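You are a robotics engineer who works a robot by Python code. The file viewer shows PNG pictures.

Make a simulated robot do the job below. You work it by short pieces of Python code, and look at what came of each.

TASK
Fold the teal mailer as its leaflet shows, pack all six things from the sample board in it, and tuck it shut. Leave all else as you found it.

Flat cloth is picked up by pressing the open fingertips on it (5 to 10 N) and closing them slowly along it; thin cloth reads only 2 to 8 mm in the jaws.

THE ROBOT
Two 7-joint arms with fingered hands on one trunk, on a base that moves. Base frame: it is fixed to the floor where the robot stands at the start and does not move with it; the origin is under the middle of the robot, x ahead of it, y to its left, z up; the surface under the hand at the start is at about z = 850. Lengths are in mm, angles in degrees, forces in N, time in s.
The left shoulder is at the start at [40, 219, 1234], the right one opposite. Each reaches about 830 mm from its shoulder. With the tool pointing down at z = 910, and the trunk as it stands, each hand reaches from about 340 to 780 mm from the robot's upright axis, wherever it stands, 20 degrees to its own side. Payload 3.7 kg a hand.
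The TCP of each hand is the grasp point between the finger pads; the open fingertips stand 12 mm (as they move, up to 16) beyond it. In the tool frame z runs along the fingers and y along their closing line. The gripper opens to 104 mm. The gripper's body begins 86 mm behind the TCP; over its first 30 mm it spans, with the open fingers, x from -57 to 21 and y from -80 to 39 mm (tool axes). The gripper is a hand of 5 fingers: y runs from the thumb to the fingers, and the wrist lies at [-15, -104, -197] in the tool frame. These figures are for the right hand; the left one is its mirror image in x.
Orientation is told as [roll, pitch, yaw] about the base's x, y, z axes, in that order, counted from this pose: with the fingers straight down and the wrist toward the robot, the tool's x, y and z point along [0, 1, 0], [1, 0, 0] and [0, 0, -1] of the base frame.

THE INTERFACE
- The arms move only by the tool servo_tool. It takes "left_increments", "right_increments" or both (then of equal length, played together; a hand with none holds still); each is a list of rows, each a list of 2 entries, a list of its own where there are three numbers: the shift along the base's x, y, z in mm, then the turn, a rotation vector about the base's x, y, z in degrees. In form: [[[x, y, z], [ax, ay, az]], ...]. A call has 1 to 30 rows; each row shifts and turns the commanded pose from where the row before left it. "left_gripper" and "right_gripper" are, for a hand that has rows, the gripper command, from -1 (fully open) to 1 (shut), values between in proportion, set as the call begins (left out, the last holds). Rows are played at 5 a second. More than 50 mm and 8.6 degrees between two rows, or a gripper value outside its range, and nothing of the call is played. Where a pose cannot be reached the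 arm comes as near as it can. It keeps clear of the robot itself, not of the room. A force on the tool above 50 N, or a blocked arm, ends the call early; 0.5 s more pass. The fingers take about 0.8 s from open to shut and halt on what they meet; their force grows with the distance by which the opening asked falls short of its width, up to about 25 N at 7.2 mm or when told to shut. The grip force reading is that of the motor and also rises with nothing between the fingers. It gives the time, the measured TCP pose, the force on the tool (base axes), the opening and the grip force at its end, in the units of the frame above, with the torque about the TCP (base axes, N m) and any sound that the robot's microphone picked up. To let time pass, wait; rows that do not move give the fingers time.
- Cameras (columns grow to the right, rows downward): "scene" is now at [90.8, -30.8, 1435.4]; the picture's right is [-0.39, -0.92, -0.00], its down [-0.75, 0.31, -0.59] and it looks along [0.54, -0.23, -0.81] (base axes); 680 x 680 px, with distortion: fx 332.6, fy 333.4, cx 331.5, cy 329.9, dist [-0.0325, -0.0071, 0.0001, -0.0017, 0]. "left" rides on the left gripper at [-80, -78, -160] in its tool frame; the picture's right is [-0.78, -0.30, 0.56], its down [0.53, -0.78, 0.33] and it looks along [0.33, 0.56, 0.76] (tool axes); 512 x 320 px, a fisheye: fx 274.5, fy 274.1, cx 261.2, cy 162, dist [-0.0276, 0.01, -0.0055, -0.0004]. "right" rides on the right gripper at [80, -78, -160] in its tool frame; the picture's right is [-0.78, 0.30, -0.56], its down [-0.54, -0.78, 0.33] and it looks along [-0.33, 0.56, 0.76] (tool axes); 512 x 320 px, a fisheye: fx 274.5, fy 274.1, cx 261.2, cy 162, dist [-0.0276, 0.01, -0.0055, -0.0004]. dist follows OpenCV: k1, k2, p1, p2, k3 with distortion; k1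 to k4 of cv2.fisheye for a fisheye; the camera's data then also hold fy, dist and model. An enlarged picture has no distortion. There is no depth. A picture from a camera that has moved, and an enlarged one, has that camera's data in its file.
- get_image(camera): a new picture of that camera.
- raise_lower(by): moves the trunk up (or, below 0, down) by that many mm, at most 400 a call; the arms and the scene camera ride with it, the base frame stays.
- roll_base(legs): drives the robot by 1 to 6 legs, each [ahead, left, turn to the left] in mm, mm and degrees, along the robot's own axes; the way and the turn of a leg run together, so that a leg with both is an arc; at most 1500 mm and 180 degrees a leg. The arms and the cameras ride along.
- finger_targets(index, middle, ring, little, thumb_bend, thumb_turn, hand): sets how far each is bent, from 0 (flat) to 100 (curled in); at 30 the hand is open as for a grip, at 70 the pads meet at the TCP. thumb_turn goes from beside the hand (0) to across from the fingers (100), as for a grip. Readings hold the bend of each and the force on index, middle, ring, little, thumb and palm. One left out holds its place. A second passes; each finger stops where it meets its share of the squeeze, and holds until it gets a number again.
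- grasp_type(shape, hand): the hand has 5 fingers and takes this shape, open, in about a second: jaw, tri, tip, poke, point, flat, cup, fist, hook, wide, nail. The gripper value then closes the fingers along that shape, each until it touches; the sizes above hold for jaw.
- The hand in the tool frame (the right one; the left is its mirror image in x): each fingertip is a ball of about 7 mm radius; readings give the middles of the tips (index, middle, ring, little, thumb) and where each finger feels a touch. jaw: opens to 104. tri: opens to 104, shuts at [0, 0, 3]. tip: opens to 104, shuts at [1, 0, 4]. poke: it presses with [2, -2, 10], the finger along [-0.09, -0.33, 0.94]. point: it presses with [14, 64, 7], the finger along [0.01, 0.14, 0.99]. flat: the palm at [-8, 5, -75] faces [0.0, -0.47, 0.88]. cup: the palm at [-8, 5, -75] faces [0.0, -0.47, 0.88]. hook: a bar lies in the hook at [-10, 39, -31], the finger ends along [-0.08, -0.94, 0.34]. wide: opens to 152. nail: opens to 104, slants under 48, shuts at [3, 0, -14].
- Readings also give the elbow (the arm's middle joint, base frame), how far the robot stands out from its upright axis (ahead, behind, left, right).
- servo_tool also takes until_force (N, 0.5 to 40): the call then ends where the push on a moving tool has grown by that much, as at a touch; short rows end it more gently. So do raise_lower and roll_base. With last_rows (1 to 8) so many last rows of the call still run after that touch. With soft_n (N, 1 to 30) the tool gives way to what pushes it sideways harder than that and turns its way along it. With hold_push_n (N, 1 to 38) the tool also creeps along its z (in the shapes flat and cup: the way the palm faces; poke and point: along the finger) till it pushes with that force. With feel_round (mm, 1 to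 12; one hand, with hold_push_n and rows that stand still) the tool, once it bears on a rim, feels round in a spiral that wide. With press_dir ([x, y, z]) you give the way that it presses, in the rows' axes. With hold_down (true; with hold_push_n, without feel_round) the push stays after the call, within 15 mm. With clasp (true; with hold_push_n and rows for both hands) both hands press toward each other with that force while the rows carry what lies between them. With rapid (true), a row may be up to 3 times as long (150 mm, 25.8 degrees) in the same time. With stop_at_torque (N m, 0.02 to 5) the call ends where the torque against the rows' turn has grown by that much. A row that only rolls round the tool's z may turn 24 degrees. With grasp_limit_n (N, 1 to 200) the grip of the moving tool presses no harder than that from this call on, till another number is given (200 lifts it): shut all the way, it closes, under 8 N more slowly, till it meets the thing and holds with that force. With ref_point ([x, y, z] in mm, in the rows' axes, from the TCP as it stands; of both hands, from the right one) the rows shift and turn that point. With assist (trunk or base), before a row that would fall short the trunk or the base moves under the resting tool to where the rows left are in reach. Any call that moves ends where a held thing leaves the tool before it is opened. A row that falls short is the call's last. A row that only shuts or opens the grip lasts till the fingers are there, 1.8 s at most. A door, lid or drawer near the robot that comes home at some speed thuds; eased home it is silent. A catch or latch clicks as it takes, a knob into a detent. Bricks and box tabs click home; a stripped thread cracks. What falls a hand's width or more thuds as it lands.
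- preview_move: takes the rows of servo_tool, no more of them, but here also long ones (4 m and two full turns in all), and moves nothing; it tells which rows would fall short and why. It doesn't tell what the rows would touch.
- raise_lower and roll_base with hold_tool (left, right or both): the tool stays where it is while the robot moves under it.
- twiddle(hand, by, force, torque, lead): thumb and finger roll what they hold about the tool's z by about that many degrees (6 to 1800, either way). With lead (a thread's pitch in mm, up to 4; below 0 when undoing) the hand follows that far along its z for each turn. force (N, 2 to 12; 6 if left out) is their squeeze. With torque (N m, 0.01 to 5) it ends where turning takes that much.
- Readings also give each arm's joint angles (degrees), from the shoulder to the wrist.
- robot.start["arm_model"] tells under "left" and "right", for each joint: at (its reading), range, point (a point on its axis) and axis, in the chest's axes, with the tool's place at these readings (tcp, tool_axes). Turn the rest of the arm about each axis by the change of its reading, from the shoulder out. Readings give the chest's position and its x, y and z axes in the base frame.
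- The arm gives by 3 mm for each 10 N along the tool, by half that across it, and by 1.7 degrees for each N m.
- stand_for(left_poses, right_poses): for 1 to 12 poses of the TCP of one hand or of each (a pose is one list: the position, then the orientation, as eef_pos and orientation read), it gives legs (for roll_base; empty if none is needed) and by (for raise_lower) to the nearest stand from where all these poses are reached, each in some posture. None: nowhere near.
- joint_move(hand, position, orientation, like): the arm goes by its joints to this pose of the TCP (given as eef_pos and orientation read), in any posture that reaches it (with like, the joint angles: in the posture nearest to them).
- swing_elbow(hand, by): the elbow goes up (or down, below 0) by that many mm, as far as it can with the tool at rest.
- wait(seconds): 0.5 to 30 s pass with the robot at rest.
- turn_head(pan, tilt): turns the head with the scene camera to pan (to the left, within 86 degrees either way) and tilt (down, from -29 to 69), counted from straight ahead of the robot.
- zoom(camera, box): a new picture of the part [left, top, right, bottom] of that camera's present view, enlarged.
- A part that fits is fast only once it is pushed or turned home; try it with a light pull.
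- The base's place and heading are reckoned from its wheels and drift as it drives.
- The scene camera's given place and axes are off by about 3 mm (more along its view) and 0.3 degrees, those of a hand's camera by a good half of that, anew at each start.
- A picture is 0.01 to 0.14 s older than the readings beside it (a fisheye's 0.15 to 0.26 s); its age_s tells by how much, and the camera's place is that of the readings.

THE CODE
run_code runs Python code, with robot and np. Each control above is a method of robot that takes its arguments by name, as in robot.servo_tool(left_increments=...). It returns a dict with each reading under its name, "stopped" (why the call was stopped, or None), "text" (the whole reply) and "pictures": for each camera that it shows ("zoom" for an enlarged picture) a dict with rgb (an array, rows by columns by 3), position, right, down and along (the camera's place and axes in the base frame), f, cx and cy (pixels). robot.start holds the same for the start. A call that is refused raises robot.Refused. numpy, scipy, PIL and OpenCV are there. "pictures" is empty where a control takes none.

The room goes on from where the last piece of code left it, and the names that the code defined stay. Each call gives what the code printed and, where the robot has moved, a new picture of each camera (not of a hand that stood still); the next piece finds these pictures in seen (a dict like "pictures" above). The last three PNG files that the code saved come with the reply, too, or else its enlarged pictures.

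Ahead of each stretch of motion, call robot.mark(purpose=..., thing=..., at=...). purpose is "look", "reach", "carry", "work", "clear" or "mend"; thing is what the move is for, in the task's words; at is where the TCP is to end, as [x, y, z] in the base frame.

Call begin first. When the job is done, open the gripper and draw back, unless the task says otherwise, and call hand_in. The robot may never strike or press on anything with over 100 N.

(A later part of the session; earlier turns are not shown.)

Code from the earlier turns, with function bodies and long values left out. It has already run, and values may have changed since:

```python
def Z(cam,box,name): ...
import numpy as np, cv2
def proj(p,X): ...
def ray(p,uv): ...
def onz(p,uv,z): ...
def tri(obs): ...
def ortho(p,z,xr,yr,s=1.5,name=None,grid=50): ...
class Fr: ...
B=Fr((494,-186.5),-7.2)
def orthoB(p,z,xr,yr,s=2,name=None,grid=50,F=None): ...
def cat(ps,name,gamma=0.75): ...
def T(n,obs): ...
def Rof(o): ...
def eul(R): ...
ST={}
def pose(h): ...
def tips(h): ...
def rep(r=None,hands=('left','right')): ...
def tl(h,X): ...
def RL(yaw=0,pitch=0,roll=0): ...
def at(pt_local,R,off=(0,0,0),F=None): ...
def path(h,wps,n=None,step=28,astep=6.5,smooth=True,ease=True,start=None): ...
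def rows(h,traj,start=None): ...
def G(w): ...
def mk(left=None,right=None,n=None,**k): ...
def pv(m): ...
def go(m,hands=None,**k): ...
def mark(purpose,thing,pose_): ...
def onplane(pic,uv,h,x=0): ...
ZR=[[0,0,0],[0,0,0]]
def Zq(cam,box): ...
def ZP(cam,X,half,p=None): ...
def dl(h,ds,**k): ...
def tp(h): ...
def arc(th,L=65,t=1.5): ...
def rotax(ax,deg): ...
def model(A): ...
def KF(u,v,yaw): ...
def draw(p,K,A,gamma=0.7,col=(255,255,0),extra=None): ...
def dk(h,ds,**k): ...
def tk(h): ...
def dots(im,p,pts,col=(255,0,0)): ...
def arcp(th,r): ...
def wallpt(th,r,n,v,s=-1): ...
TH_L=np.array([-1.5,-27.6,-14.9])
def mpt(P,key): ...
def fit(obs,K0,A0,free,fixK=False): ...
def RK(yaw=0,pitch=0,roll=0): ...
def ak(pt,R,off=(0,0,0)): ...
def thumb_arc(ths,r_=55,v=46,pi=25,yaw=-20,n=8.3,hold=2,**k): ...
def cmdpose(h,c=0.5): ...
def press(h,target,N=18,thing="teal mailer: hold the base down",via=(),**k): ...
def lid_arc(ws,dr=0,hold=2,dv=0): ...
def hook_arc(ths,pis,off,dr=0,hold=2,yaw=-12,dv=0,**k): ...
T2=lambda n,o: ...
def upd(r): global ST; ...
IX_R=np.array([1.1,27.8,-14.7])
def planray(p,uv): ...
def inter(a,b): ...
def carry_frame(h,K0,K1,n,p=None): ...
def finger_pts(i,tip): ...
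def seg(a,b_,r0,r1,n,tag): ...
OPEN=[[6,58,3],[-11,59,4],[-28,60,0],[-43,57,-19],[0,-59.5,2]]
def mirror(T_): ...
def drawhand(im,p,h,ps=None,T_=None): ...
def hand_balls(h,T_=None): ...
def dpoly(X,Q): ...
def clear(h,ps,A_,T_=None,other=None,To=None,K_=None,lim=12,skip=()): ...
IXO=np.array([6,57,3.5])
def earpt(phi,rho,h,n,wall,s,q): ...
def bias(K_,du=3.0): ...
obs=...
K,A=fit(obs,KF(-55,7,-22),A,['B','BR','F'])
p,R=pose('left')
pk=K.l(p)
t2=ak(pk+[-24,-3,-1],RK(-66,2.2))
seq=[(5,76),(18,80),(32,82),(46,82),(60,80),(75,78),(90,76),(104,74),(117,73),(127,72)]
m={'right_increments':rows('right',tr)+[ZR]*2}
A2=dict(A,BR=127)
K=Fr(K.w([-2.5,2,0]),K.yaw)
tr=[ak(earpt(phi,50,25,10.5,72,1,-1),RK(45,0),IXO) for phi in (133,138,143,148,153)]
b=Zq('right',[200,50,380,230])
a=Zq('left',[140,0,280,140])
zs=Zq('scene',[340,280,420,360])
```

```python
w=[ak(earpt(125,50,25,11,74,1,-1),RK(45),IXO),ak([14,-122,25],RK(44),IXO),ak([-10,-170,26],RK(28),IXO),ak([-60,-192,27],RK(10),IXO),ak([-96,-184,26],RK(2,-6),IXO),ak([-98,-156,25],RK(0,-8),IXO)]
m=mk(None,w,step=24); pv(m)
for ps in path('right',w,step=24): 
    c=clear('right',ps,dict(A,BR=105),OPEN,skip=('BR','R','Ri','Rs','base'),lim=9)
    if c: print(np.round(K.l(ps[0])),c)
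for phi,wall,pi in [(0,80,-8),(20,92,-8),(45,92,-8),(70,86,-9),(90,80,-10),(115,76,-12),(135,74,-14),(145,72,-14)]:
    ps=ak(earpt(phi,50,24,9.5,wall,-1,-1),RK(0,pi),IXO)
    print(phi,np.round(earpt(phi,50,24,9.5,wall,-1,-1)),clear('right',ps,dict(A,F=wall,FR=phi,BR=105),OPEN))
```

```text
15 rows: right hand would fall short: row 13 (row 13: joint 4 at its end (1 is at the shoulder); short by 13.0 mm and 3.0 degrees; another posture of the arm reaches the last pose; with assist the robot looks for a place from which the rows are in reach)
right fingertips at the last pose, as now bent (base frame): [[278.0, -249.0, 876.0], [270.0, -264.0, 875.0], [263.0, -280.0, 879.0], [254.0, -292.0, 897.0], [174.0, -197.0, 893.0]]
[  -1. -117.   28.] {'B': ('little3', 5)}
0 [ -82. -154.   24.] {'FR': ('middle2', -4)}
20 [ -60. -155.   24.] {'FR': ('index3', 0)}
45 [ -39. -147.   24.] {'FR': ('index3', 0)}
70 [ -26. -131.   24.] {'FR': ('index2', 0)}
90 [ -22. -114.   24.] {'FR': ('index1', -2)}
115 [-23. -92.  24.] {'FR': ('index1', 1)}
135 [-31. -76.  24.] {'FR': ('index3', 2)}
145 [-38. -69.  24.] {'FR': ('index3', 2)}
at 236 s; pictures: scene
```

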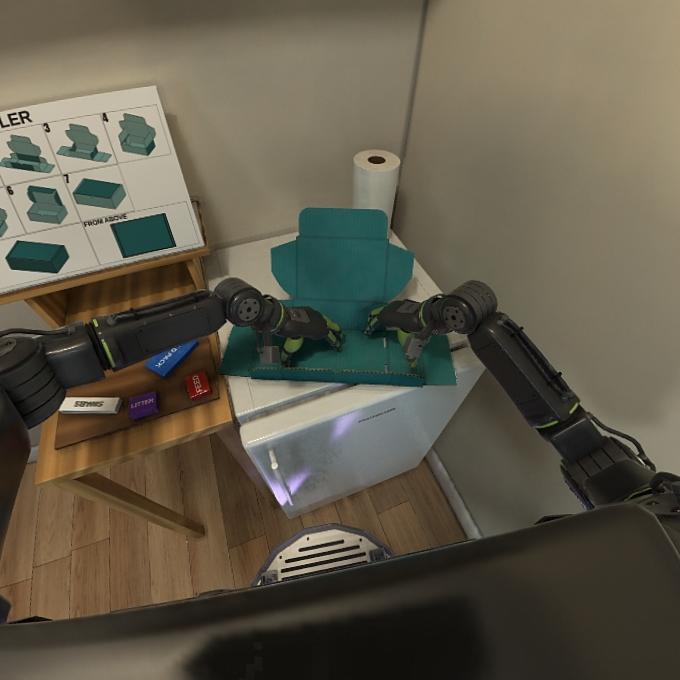

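```python
Rr=RK(45)
w=[ak(earpt(125,50,25,11,74,1,-1),Rr,IXO),ak([14,-122,25],Rr,IXO),ak([-15,-175,26],Rr,IXO),ak([-65,-194,27],Rr,IXO),ak([-112,-186,26],Rr,IXO),ak([-116,-152,25],Rr,IXO)]
m=mk(None,w,step=24); pv(m)
for ps in path('right',w,step=24): 
    c=clear('right',ps,dict(A,BR=105),OPEN,skip=('BR','R','Ri','Rs','base'),lim=9)
    if c: print(np.round(K.l(ps[0])),c)
for phi,wall in [(0,80),(20,88),(45,88),(70,85),(90,80),(115,76),(135,74),(145,72)]:
    ps=ak(earpt(phi,46,24,9.5,wall,-1,-1),Rr,IXO)
    print(phi,np.round(earpt(phi,46,24,9.5,wall,-1,-1)),clear('right',ps,dict(A,F=wall,FR=phi,BR=105),OPEN))
```

```text
15 rows: every row is in reach
right fingertips at the last pose, as now bent (base frame): [[264.0, -236.0, 876.0], [270.0, -252.0, 875.0], [275.0, -267.0, 879.0], [275.0, -283.0, 897.0], [153.0, -272.0, 877.0]]
[  -1. -117.   28.] {'B': ('little3', 5)}
[-152. -197.   28.] {'FR': ('ring2', 8)}
0 [ -82. -150.   24.] {'FR': ('middle2', -5)}
20 [ -63. -151.   24.] {'FR': ('middle3', -8)}
45 [ -44. -144.   24.] {'FR': ('middle3', -1)}
70 [ -31. -129.   24.] {'FR': ('index3', 0)}
90 [ -26. -114.   24.] {'FR': ('index3', 0)}
115 [-27. -94.  24.] {'FR': ('index3', 1)}
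135 [-34. -79.  24.] {'FR': ('index3', 1)}
145 [-40. -72.  24.] {'FR': ('index3', 1)}
at 238 s; pictures: scene
```

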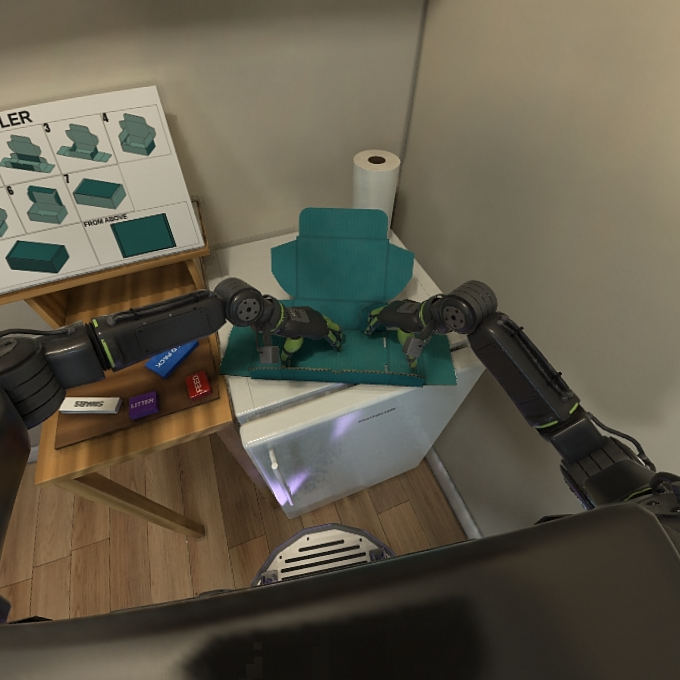

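```python
w[-1]=ak([-110,-150,25],Rr,IXO); m=mk(None,w,step=24)
mark("reach","teal mailer: right front ear",w[-1])
r=go(m); tk('right')
b=Zq('right',[100,0,420,320]); a=Zq('left',[140,0,400,200]); zs=Zq('scene',[320,270,440,400]); A2=dict(A,BR=105); cat([draw(b,K,A2),draw(a,K,A2),draw(zs,K,A2)],'o1.png',1)
```

```text
t 242.4 stopped: None {}
  >> ["right joints allow a turn about the tool's z of: [30.0, -250.0]"]
right tcp [-267.6 -105.4   27.9] rpy [ 0.1  0.2 22.6] F [ 0.5 -0.2  0.8] w 101.5 ff [0.0, 0.1, 0.0, 0.0, 0.0, 0.0] elbow [-637. -233.  181.] q [-27.  46.   8. 137.  48. -65.  -6.]
right K index [-111.9 -149.1   24.9] thumb [-188.8 -236.3   26.4] F [ 0.6 -0.   0.8]
at 244 s; pictures: scene, right, o1.png
```

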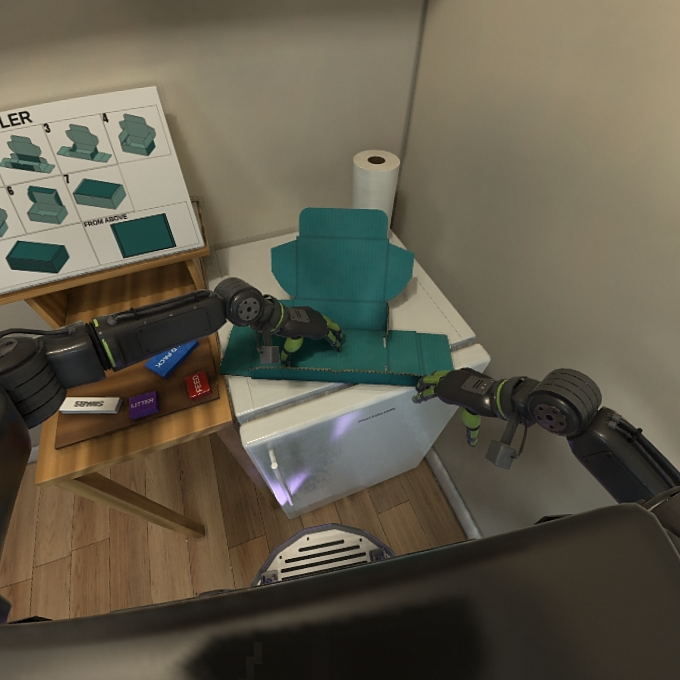

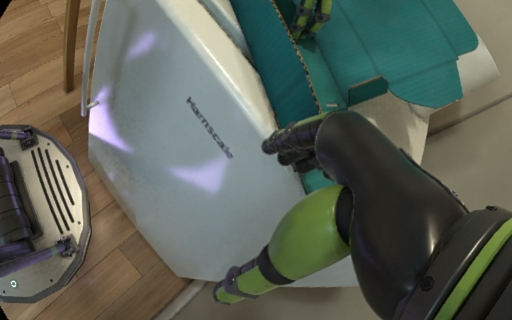

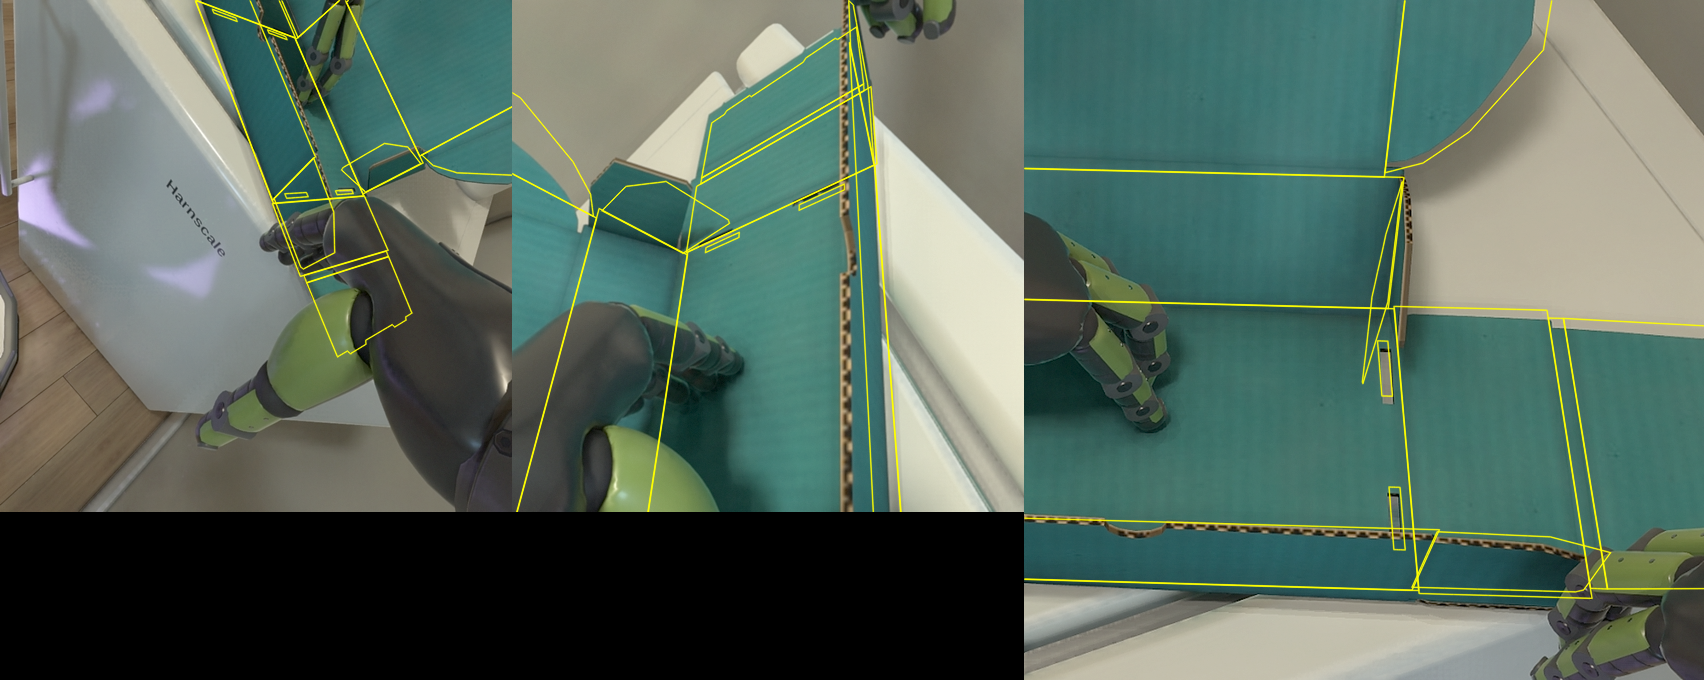

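```python
A.update(BR=87,B=70)
seq=[(0,80,20),(14,86,18),(30,88,15),(46,88,11),(62,86,9.5),(78,83,9.5),(94,80,9.5),(110,78,9.5),(125,77,9.5),(140,76,9.5),(152,75,9.5),(160,75,9.5),(164,75,9.5)]
tr=[ak(earpt(phi,46,24,n,wall,-1,-1),Rr,IXO) for phi,wall,n in seq]
print(clear('right',tr[-1],dict(A,F=75,FR=164),OPEN))
mark("work","teal mailer: fold the right front ear in",tr[-1])
m={'right_increments':rows('right',tr)+[ZR]*2}; pv(m)
r=go(m); tk('right'); print(ST.get('right_touch'))
b=Zq('right',[150,50,400,300]); a=Zq('left',[200,0,400,200]); zs=Zq('scene',[320,290,440,400]); cat([b,a,zs],'o1.png',0.7)
```

```text
{'F': ('index1', 12), 'FR': ('index3', 2)}
15 rows: every row is in reach
right fingertips at the last pose, as now bent (base frame): [[365.0, -191.0, 876.0], [371.0, -207.0, 875.0], [375.0, -222.0, 879.0], [376.0, -238.0, 898.0], [254.0, -227.0, 876.0]]
t 248.6 stopped: None {}
  >> ["right joints allow a turn about the tool's z of: [100.0, -220.0]"]
right tcp [-179.1  -47.8   30.6] rpy [-0.  -0.1 22. ] F [ 1.2 -0.  -0.6] w 100.9 ff [0.8, 0.0, 0.0, 0.1, 0.0, 0.0] elbow [-525. -204.  127.] q [  1.  36. -16. 128.  37. -76.   3.]
right K index [-51.9 -62.2  28.5] thumb [-129.7 -148.7   28.8] F [ 1.1  0.4 -0.6]
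[[12.3, 56.0, 3.7], None, None, None, None]
at 250 s; pictures: scene, right, o1.png
```

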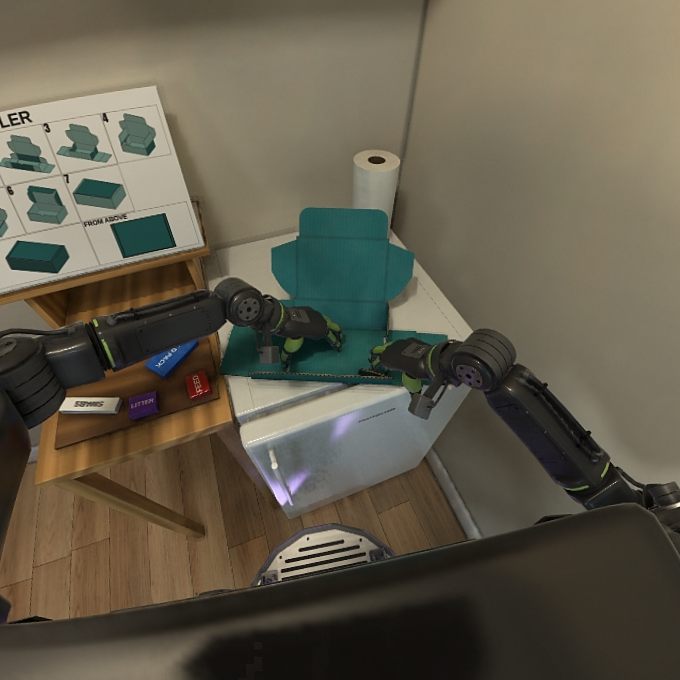

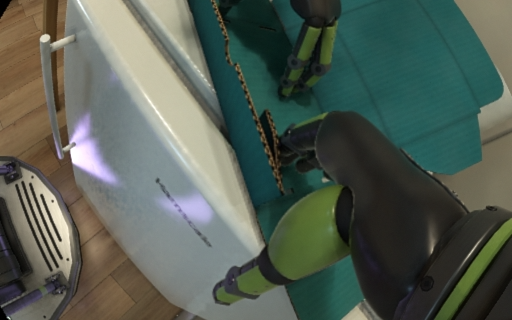

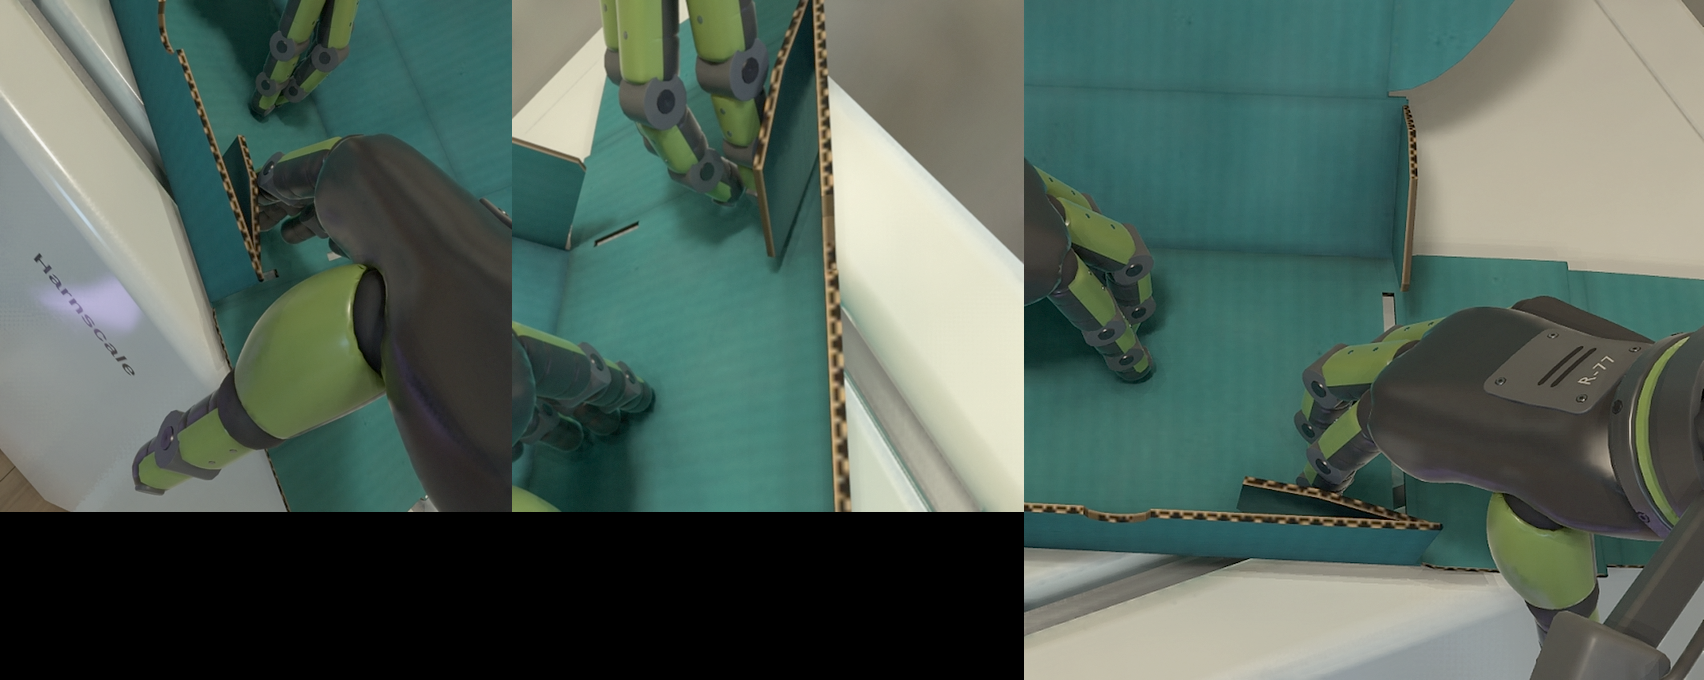

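```python
IXL=IXO*np.array([-1,1,1]); OPENL=mirror(OPEN)
def board_clear(h,ps,T_):
    P,r_,tag=hand_balls(h,T_); X=B.l(P@ps[1].T+ps[0])
    d=np.linalg.norm(np.maximum(np.c_[-72-X[:,0],278-X[:,1],X[:,2]-28],0),axis=1)-r_; i=int(np.argmin(d)); return tag[i],int(d[i])
def check(trl,trr,A_,Tl,Tr,lim=6,skip=('base','L','Li','Ls','R','Ri','Rs')):
    n=max(len(trl or []),len(trr or []))
    for i in range(n):
        a=trl[i] if trl else pose('left'); b_=trr[i] if trr else pose('right')
        if trl:
            c=clear('left',a,A_,Tl,other=b_,To=Tr,lim=lim,skip=skip); bc=board_clear('left',a,Tl)
            if bc[1]<8: c['BOARD']=bc
            c.pop('table',None) if c.get('table',(0,9))[1]>=0 else 0
            if c: print(i,'L',np.round(K.l(a[0])),c)
        if trr:
            c=clear('right',b_,A_,Tr,other=a,To=Tl,lim=lim,skip=skip)
            c.pop('table',None) if c.get('table',(0,9))[1]>=0 else 0
            if c: print(i,'R',np.round(K.l(b_[0])),c)
A.update(FR=87,F=78)
# 1: right out of the front ear
w1=[ak(earpt(140,46,34,9.5,76,-1,-1),Rr,IXO),ak([-24,-92,66],Rr,IXO),ak([-18,-88,88],RK(52),IXO)]
m1=mk(None,w1,step=22); pv(m1)
sr=w1[-1]; sl=cmdpose('left'); pk=K.l(pose('left')[0]); Rl=RK(-45)
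holdR=ak([-6,-78,12.5],RK(82,2))
wr=[ak([-25,-95,92],RK(70,1)),ak([-8,-79,85],RK(82,2)),ak([-6,-78,50],RK(82,2)),ak([-6,-78,20],RK(82,2))]
wl=[ak(pk+[-2,6,22],RK(-66)),ak([5,110,48],RK(-60),IXL),ak([25,190,52],RK(-48),IXL),ak([95,196,42],Rl,IXL),ak([106,178,28],Rl,IXL),ak([106,157,24],Rl,IXL)]
n=20; trl=path('left',wl,n=n,start=sl); trr=path('right',wr,n=n,start=sr)
check(trl,trr,A,OPENL,OPEN)
```

```text
6 rows: every row is in reach
right fingertips at the last pose, as now bent (base frame): [[376.0, -232.0, 935.0], [390.0, -244.0, 936.0], [397.0, -259.0, 940.0], [399.0, -275.0, 959.0], [276.0, -279.0, 937.0]]
19 L [ 70. 202.  28.] {'BL': ('index2', 4)}
at 253 s; pictures: scene
```

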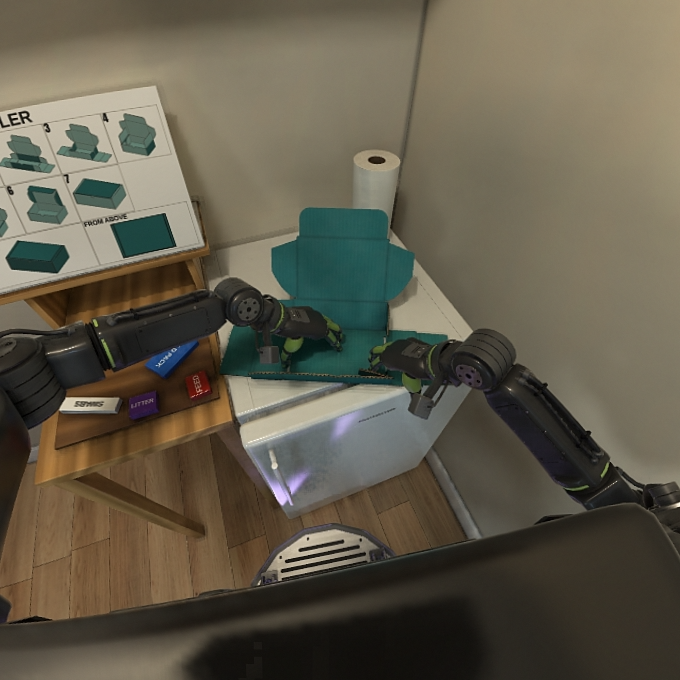

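```python
m={'right_increments':m1['right_increments']+rows('right',trr,start=sr),'left_increments':[ZR]*len(m1['right_increments'])+rows('left',trl,start=sl)}
r=pv(m)
if r['text'].startswith('every'):
    mark("reach","teal mailer: hold the base (right), left back ear (left)",holdR)
    r=go(m,left_gripper=-1,right_gripper=-1); tk('left'); tk('right')
    zs=Zq('scene',[205,200,465,420]); a=Zq('left',[110,0,400,310]); cat([draw(zs,K,A),draw(a,K,A)],'o1.png',1)
```

```text
26 rows: every row is in reach
left fingertips at the last pose, as now bent (base frame): [[611.0, -77.0, 875.0], [627.0, -74.0, 875.0], [644.0, -70.0, 878.0], [656.0, -63.0, 897.0], [586.0, 37.0, 877.0]]
right fingertips at the last pose, as now bent (base frame): [[424.0, -182.0, 866.0], [442.0, -187.0, 866.0], [455.0, -196.0, 870.0], [465.0, -209.0, 889.0], [361.0, -273.0, 864.0]]
t 261.2 stopped: None {}
  >> ["left joints allow a turn about the tool's z of: [40.0, -10.0]", "right joints allow a turn about the tool's z of: [140.0, -150.0]"]
right tcp [-90.5 -51.8  18.9] rpy [ 0.1 -1.9 59.4] F [0.3 0.7 0.5] w 104.2 ff [0.1, 0.0, 0.0, 0.0, 0.0, 0.0] elbow [-420. -212.  152.] q [ 25.  34. -25.  97.  68. -77. -44.]
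left tcp [ 85.1 178.3  28.2] rpy [ -0.3  -0.4 -67.7] F [0.1 0.  0. ] w 95.7 ff [0.1, 0.0, 0.1, 0.1, 0.1, 0.0] elbow [-139.  492.  298.] q [ 72.  28. -89.  67.  95. -42. -26.]
left K index [105.5 157.2  26. ] thumb [ 27.1 244.6  25.9] F [0.1 0.  0. ]
right K index [ -3.4 -17.5  18.2] thumb [ -12.9 -134.8   15.3] F [-0.   0.8  0.5]
at 262 s; pictures: scene, right, left, o1.png
```

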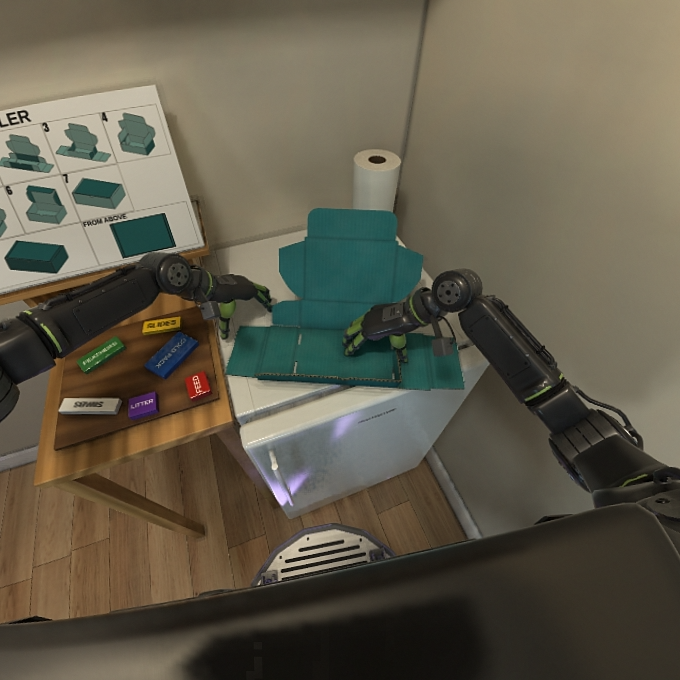

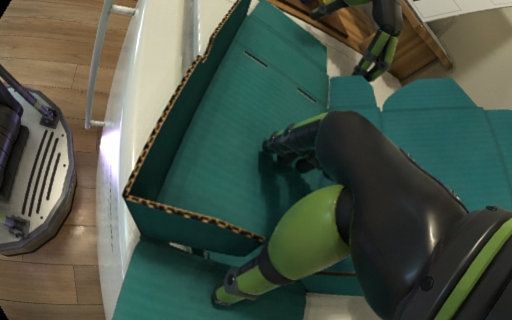

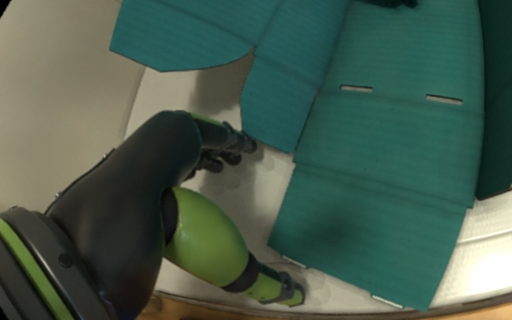

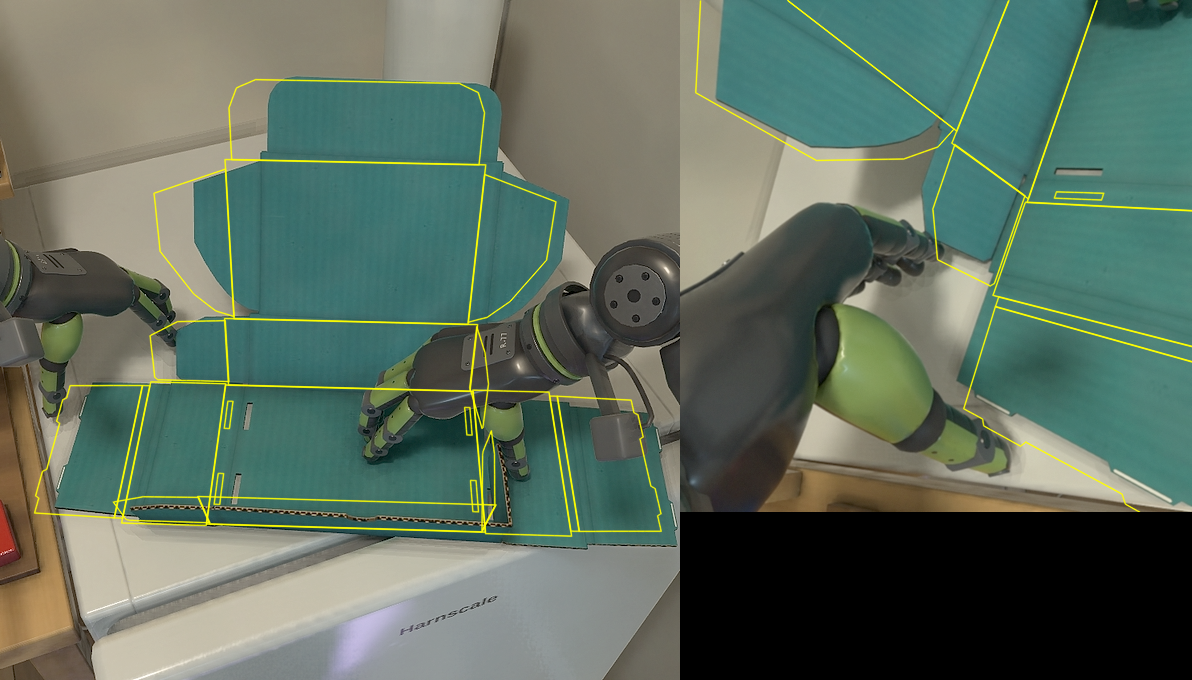

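```python
obs=[(zs,(262,151),('lid',2)),(zs,(503,162),('lid',1)),(zs,(194,183),('DL',4)),(zs,(568,200),('DR',4)),(zs,(177,331),('BL',3)),(zs,(247,402),('slot11',2)),(zs,(251,430),('slot11',0)),(zs,(235,474),('slot1-1',3)),(zs,(676,546),('Ri',1)),(zs,(56,509),('Li',1)),(zs,(91,382),('Li',10)),(zs,(346,516),('notch',1)),(zs,(377,518),('notch',-1)),(zs,(132,508),('FL',3))]
K,A=fit(obs,KF(-60,0,-24),A,['B','F']); K=bias(K,2.5); tk('left'); tk('right')
print(B.l(K.w([-63.5,-243,0])))
cat([draw(zs,K,A),draw(a,K,A)],'o1.png',1)
print(clear('left',pose('left'),A),clear('right',pose('right'),A))
```

```text
K [-67.2   5.3 -24.7] {'B': 51.4, 'F': 71.9} res [1.5 1.8 1.8 2.2 1.7 0.8 2.4 1.1 4.1 3.  0.7 1.  1.  1.9]
left K index [102.2 176.4  26. ] thumb [ 20.6 260.9  25.9] F [0.1 0.1 0. ]
right K index [-0.3 -2.1 18.2] thumb [  -5.6 -119.7   15.3] F [-0.   0.8  0.5]
[-224.21506028 -189.88065792    0.        ]
{'BL': ('index3', 1)} {'base': ('middle3', 5), 'FR': ('thumb2', 2), 'R': ('thumb3', 4)}
at 262 s; pictures: o1.png
```

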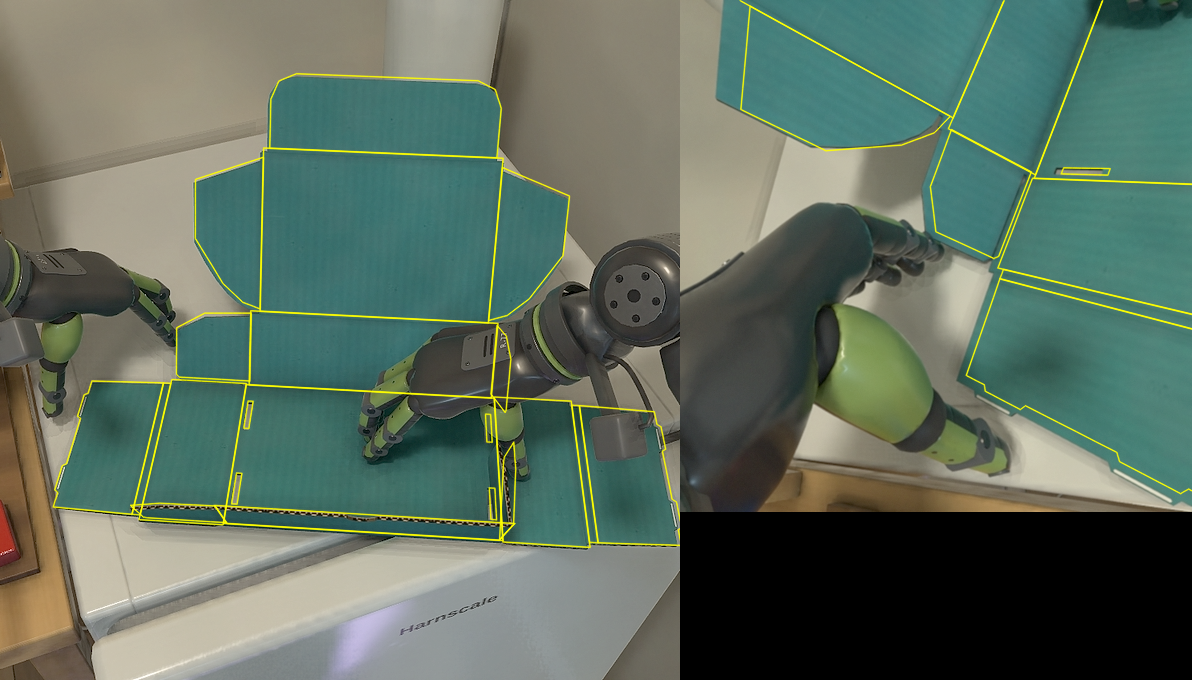

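```python
p,R=pose('right'); pk=K.l(p); print(pk)
t2=ak([-8,-67,13],RK(84,2))
r=go({'right_increments':rows('right',[ak([-8,-66,17.5],t2[1]),ak([-8,-67,15],t2[1]),t2])})
robot.mark(purpose="work", thing="teal mailer: hold the base down", at=ST['right_eef_pos'])
r=go({'right_increments':[ZR]*7},hold_push_n=14,hold_down=True); tk('right')
pre=[ak([113,180,25],RK(-45),IXL),ak([120,170,24],RK(-45),IXL),ak([120,156,24],RK(-45),IXL),ak([103,155,24],RK(-45),IXL)]
seq=[(5,76,17,-45),(18,82,14,-45),(32,84,12,-45),(46,84,10,-45),(60,82,9.5,-45),(75,79,9.5,-45),(90,77,9.5,-45),(104,76,9.5,-44),(118,75,9.5,-42),(132,74,9.5,-37),(145,73,9.5,-31),(154,73,9.5,-26),(159,73,9.5,-24)]
tr=[ak(earpt(phi,51,22,n,wall,1,1),RK(y),IXL) for phi,wall,n,y in seq]
for ps,(phi,wall,n,y) in zip(tr,seq): print(phi,clear('left',ps,dict(A,B=wall,BL=phi),OPENL,lim=8),board_clear('left',ps,OPENL))
for ps in pre: print(clear('left',ps,A,OPENL,lim=8))
m={'left_increments':rows('left',pre+tr)+[ZR]*2}; pv(m)
```

```text
[  0.17930822 -61.62667533  18.9       ]
t 265.3 stopped: None {}
  >> ["right joints allow a turn about the tool's z of: [140.0, -150.0]"]
right tcp [-101.5  -53.4   13.6] rpy [ 0.1 -1.8 59.3] F [ 0.2 -0.3  0.7] w 104.2 ff [0.0, 0.0, 0.1, 0.1, 1.2, 0.1] elbow [-430. -212.  146.] q [ 23.  34. -23.  98.  68. -77. -45.]
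t 267.5 stopped: None {}
  >> ["right joints allow a turn about the tool's z of: [140.0, -150.0]"]
right tcp [-100.6  -53.5   11.2] rpy [-0.4 -2.2 59.4] F [-4.1 -2.7 13.8] w 104.2 ff [0.0, 7.4, 0.0, 0.0, 7.6, 0.0] elbow [-429. -212.  148.] q [ 23.  34. -23.  98.  68. -76. -46.]
right K index [-8.7 -7.9 10.7] thumb [ -14.9 -127.8    7.3] F [-2.6 -4.2 13.8]
5 {'BL': ('index2', -6)} ('thumb3', 49)
18 {'BL': ('index2', -5)} ('thumb3', 41)
32 {'BL': ('index2', -3)} ('thumb3', 37)
46 {'BL': ('index2', -3)} ('thumb3', 38)
60 {'BL': ('index2', -1)} ('thumb3', 43)
75 {'BL': ('index3', 1)} ('thumb3', 50)
90 {'BL': ('index3', 0)} ('thumb3', 60)
104 {'BL': ('index3', 0)} ('thumb3', 72)
118 {'FL': ('thumb3', 7), 'BL': ('index3', 0)} ('thumb3', 86)
132 {'FL': ('thumb3', 6), 'BL': ('index3', 0)} ('thumb3', 102)
145 {'FL': ('thumb3', 6), 'BL': ('index3', 0)} ('thumb3', 120)
154 {'FL': ('thumb3', 7), 'B': ('ring3', 6), 'BL': ('middle3', -1)} ('thumb3', 133)
159 {'B': ('ring3', 4), 'BL': ('ring3', -2)} ('thumb3', 139)
{}
{}
{'BL': ('index2', 4)}
{'BL': ('index2', -9)}
19 rows: every row is in reach
left fingertips at the last pose, as now bent (base frame): [[503.0, -149.0, 873.0], [517.0, -141.0, 872.0], [532.0, -132.0, 876.0], [541.0, -121.0, 895.0], [442.0, -49.0, 874.0]]
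at 269 s; pictures: scene, right
```

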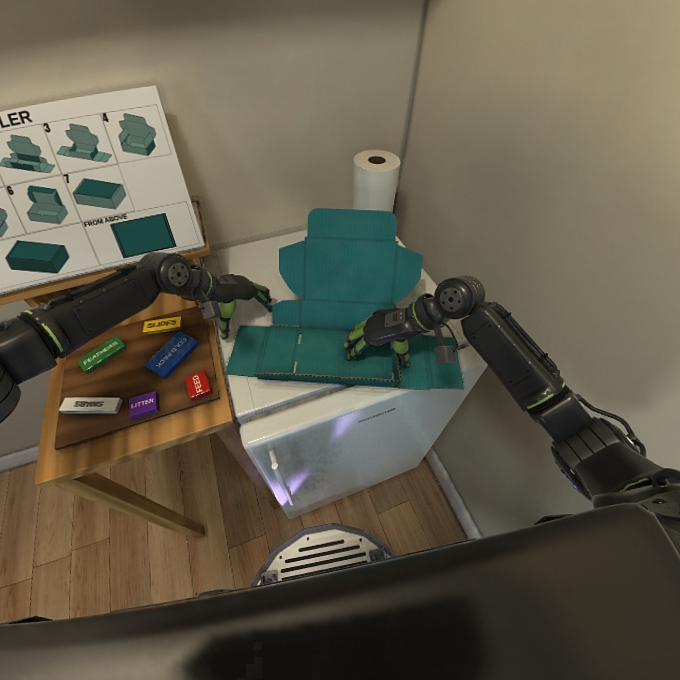

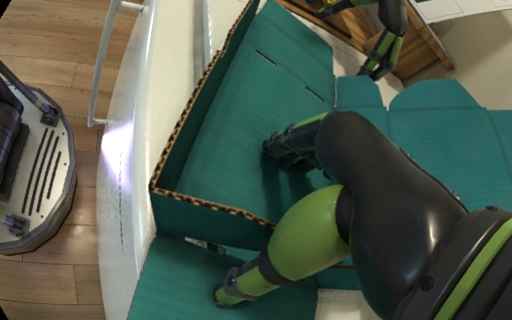

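```python
import inspect
print(A)
print(tk('left')); print(tk('right'))
print(len(m['left_increments']))
p=Zq('scene',[205,200,465,420])
```

```text
{'F': np.float64(71.92871454228806), 'B': np.float64(51.38149995645428), 'lid': 1, 'BR': 87, 'FR': 87}
left K index [101.5 177.5  25.3] thumb [ 19.6 261.8  25.2] F [0.1 1.1 0.3]
[[101.48896697 177.54362213  25.34044133]
 [113.39926914 189.81072411  23.95375053]
 [125.90513496 201.15432661  27.67611568]
 [132.36439537 214.6595255   46.57102393]
 [ 19.6088859  261.76861488  25.18905066]]
right K index [-8.7 -7.9 10.7] thumb [ -14.9 -127.8    7.3] F [-2.6 -4.2 13.8]
[[  -8.69806769   -7.91916021   10.72473304]
 [   8.42497946  -10.63053193    9.2082503 ]
 [  24.26393667  -10.74005068   14.08015344]
 [  40.65894762  -17.17725996   32.83157879]
 [ -14.91969736 -127.76799387    7.26375145]]
19
at 271 s; pictures: 335_zoom.png
```

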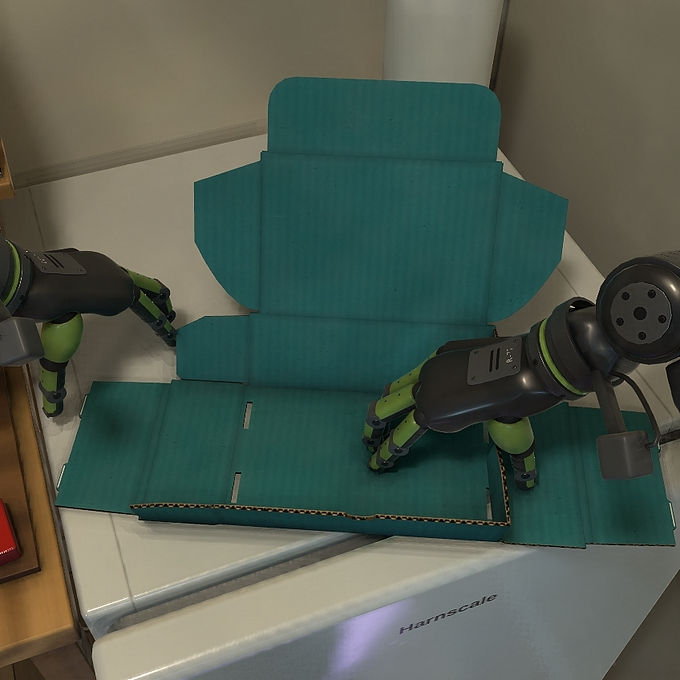

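```python
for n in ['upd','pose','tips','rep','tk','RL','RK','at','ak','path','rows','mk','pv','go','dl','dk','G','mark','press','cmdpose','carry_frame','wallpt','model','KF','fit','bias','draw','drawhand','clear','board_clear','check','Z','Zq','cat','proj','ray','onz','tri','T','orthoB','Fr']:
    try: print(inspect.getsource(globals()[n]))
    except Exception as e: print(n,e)
print(OPEN,OPENL,IXO,IXL,TH_L,IX_R)
print(np.round(np.array(m['left_increments']).reshape(-1,6),1))
for t in pre+tr: print(np.round(K.inv(t[0]+t[1]@IXL),1) if hasattr(K,'inv') else t[0])
```

```text
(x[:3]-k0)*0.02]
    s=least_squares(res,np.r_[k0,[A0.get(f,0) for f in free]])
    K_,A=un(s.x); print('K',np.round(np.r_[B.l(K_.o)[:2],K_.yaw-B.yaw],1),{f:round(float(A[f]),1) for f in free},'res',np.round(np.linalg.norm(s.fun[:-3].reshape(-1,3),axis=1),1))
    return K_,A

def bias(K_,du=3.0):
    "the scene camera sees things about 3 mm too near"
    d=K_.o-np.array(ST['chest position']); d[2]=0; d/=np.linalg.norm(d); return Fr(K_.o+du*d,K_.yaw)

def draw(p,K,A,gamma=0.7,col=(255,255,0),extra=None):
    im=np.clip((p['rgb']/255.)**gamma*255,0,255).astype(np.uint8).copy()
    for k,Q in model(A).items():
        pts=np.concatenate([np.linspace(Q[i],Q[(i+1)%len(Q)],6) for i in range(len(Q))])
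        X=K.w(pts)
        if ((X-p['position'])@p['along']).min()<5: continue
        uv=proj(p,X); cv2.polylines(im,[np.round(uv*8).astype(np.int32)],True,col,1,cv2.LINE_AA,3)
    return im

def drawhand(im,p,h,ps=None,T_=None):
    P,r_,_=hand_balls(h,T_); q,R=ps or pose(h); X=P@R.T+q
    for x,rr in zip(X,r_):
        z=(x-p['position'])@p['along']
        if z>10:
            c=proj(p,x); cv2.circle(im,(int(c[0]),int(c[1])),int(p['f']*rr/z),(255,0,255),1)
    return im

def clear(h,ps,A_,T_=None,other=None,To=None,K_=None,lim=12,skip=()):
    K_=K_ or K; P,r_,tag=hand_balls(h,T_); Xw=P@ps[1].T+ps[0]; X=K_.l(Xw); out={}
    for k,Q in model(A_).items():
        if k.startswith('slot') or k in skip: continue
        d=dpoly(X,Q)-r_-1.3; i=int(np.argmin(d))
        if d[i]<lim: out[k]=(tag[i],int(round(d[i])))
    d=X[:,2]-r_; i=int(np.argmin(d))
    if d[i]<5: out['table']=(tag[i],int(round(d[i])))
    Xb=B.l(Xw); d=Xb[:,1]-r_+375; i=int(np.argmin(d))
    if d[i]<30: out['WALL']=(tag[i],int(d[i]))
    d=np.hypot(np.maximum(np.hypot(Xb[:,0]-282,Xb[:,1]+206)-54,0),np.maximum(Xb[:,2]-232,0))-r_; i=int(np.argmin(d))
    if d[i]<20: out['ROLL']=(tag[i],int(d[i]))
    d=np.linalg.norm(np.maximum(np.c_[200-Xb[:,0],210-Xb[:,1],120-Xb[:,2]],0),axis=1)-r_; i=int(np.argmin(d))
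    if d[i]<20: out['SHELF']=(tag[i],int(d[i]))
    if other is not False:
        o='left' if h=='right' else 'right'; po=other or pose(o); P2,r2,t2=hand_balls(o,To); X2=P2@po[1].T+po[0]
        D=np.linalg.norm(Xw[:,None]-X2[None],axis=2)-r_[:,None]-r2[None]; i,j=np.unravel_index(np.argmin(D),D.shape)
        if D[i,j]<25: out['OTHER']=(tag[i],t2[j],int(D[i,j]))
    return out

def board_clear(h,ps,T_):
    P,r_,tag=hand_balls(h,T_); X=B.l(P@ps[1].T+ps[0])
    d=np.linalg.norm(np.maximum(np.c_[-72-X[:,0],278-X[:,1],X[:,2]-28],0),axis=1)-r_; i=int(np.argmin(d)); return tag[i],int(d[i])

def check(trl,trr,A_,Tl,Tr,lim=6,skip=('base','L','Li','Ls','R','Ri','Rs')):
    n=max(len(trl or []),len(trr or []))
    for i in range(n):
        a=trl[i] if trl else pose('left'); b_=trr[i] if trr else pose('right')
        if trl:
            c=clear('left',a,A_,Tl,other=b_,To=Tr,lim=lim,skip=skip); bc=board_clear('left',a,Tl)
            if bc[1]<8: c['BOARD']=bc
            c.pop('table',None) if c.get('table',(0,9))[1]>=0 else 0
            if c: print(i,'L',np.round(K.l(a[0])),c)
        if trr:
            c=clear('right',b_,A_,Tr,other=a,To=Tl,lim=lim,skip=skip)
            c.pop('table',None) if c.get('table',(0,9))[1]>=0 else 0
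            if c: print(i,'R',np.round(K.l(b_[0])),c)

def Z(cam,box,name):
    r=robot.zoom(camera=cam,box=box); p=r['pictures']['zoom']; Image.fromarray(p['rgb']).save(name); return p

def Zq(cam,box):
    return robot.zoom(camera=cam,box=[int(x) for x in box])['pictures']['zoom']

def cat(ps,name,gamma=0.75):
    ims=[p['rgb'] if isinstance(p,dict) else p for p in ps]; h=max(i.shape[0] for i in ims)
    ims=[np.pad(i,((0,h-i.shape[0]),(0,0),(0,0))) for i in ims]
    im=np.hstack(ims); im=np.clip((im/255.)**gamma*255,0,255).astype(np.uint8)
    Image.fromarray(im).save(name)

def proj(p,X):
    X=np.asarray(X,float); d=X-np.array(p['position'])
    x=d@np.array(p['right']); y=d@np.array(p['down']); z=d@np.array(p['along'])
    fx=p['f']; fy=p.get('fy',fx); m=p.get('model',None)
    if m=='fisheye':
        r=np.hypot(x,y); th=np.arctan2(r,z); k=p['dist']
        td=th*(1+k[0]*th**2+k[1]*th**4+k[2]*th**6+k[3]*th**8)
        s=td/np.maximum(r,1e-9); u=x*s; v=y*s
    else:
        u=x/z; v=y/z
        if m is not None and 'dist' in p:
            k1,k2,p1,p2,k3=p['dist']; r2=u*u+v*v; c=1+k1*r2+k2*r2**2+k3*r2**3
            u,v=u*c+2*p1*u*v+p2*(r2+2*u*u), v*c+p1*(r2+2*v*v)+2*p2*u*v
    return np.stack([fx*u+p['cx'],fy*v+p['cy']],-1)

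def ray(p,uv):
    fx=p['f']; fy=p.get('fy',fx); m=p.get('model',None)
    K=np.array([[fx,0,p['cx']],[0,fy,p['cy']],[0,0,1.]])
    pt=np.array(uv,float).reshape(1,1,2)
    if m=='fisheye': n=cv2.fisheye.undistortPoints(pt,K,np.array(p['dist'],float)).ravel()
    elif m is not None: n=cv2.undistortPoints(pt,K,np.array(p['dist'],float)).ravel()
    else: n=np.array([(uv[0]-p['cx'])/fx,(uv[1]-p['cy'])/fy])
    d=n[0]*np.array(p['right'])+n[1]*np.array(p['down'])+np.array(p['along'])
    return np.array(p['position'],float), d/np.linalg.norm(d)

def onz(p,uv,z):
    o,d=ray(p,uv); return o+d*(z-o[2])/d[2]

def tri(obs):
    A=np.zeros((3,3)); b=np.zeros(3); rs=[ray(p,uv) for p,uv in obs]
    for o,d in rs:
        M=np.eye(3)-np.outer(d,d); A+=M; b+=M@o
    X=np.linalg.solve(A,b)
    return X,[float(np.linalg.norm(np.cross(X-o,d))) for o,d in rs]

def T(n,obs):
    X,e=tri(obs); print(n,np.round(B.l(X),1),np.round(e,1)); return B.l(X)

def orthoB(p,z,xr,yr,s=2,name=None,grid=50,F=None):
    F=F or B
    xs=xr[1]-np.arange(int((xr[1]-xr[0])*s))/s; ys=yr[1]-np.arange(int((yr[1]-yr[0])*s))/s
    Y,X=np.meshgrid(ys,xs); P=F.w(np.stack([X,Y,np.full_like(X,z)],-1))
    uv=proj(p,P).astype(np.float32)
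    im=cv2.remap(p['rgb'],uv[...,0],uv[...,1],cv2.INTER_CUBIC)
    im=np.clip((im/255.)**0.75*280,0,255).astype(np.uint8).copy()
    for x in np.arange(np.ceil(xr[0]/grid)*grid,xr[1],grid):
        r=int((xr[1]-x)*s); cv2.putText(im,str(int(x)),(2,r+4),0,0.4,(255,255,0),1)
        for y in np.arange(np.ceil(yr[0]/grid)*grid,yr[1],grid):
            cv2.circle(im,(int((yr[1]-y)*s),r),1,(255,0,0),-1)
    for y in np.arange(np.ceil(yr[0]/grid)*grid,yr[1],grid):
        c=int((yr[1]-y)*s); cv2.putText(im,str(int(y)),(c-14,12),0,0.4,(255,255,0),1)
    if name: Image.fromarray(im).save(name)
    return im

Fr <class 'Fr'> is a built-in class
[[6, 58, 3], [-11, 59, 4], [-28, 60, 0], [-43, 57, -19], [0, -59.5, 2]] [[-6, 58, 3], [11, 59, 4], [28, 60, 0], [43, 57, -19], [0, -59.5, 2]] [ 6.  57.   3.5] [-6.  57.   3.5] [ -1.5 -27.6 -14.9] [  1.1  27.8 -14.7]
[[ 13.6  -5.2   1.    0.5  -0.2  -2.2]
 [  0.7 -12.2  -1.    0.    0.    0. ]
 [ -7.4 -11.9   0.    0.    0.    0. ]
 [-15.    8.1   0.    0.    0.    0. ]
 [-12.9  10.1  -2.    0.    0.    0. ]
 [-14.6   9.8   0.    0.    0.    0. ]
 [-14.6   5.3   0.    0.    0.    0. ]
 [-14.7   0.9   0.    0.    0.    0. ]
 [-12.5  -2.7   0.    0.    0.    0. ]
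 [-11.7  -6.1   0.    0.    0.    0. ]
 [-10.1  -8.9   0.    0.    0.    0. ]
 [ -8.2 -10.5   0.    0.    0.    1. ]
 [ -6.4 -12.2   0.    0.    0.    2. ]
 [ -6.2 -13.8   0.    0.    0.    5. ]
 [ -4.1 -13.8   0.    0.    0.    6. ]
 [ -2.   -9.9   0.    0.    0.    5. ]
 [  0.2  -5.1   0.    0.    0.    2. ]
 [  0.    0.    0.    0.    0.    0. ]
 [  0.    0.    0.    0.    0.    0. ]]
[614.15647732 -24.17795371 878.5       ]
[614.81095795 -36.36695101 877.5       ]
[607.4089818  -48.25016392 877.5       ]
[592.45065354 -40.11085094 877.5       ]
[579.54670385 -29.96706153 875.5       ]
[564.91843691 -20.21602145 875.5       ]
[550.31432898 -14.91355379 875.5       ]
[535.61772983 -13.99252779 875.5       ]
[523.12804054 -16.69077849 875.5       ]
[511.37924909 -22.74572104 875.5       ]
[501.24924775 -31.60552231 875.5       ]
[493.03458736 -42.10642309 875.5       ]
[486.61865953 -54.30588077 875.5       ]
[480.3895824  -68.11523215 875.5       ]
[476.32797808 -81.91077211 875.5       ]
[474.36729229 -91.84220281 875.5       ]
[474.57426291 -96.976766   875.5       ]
at 271 s; pictures: none, as the robot has not moved
```

```python
mark("work","teal mailer: fold the left back ear in",tr[-1]); r=go(m); tk('left'); tk('right')
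p=Zq('scene',[205,200,465,420]); p2=robot.get_image(camera='left')['pictures']['left']
cat([p,p2],'a.png')
```

```text
t 275.1 stopped: None {}
  >> ["left joints allow a turn about the tool's z of: [110.0, -140.0]"]
left tcp [-30.1  87.6  25.1] rpy [ -0.1  -0.3 -48.9] F [ 0.3 -0.3  0.4] w 97.0 ff [0.0, 0.6, 0.0, 0.1, 0.1, 0.0] elbow [-139.  457.  282.] q [ 69.  23. -93.  94.  44. -51.  46.]
left K index [47.4 62.2 21.9] thumb [-57.5 113.7  24.4] F [ 0.4 -0.1  0.4]
right K index [-8.7 -7.9 10.7] thumb [ -14.1 -127.4    7.7] F [-1.4 -1.6 15. ]
at 276 s; pictures: scene, right, left, a.png
```

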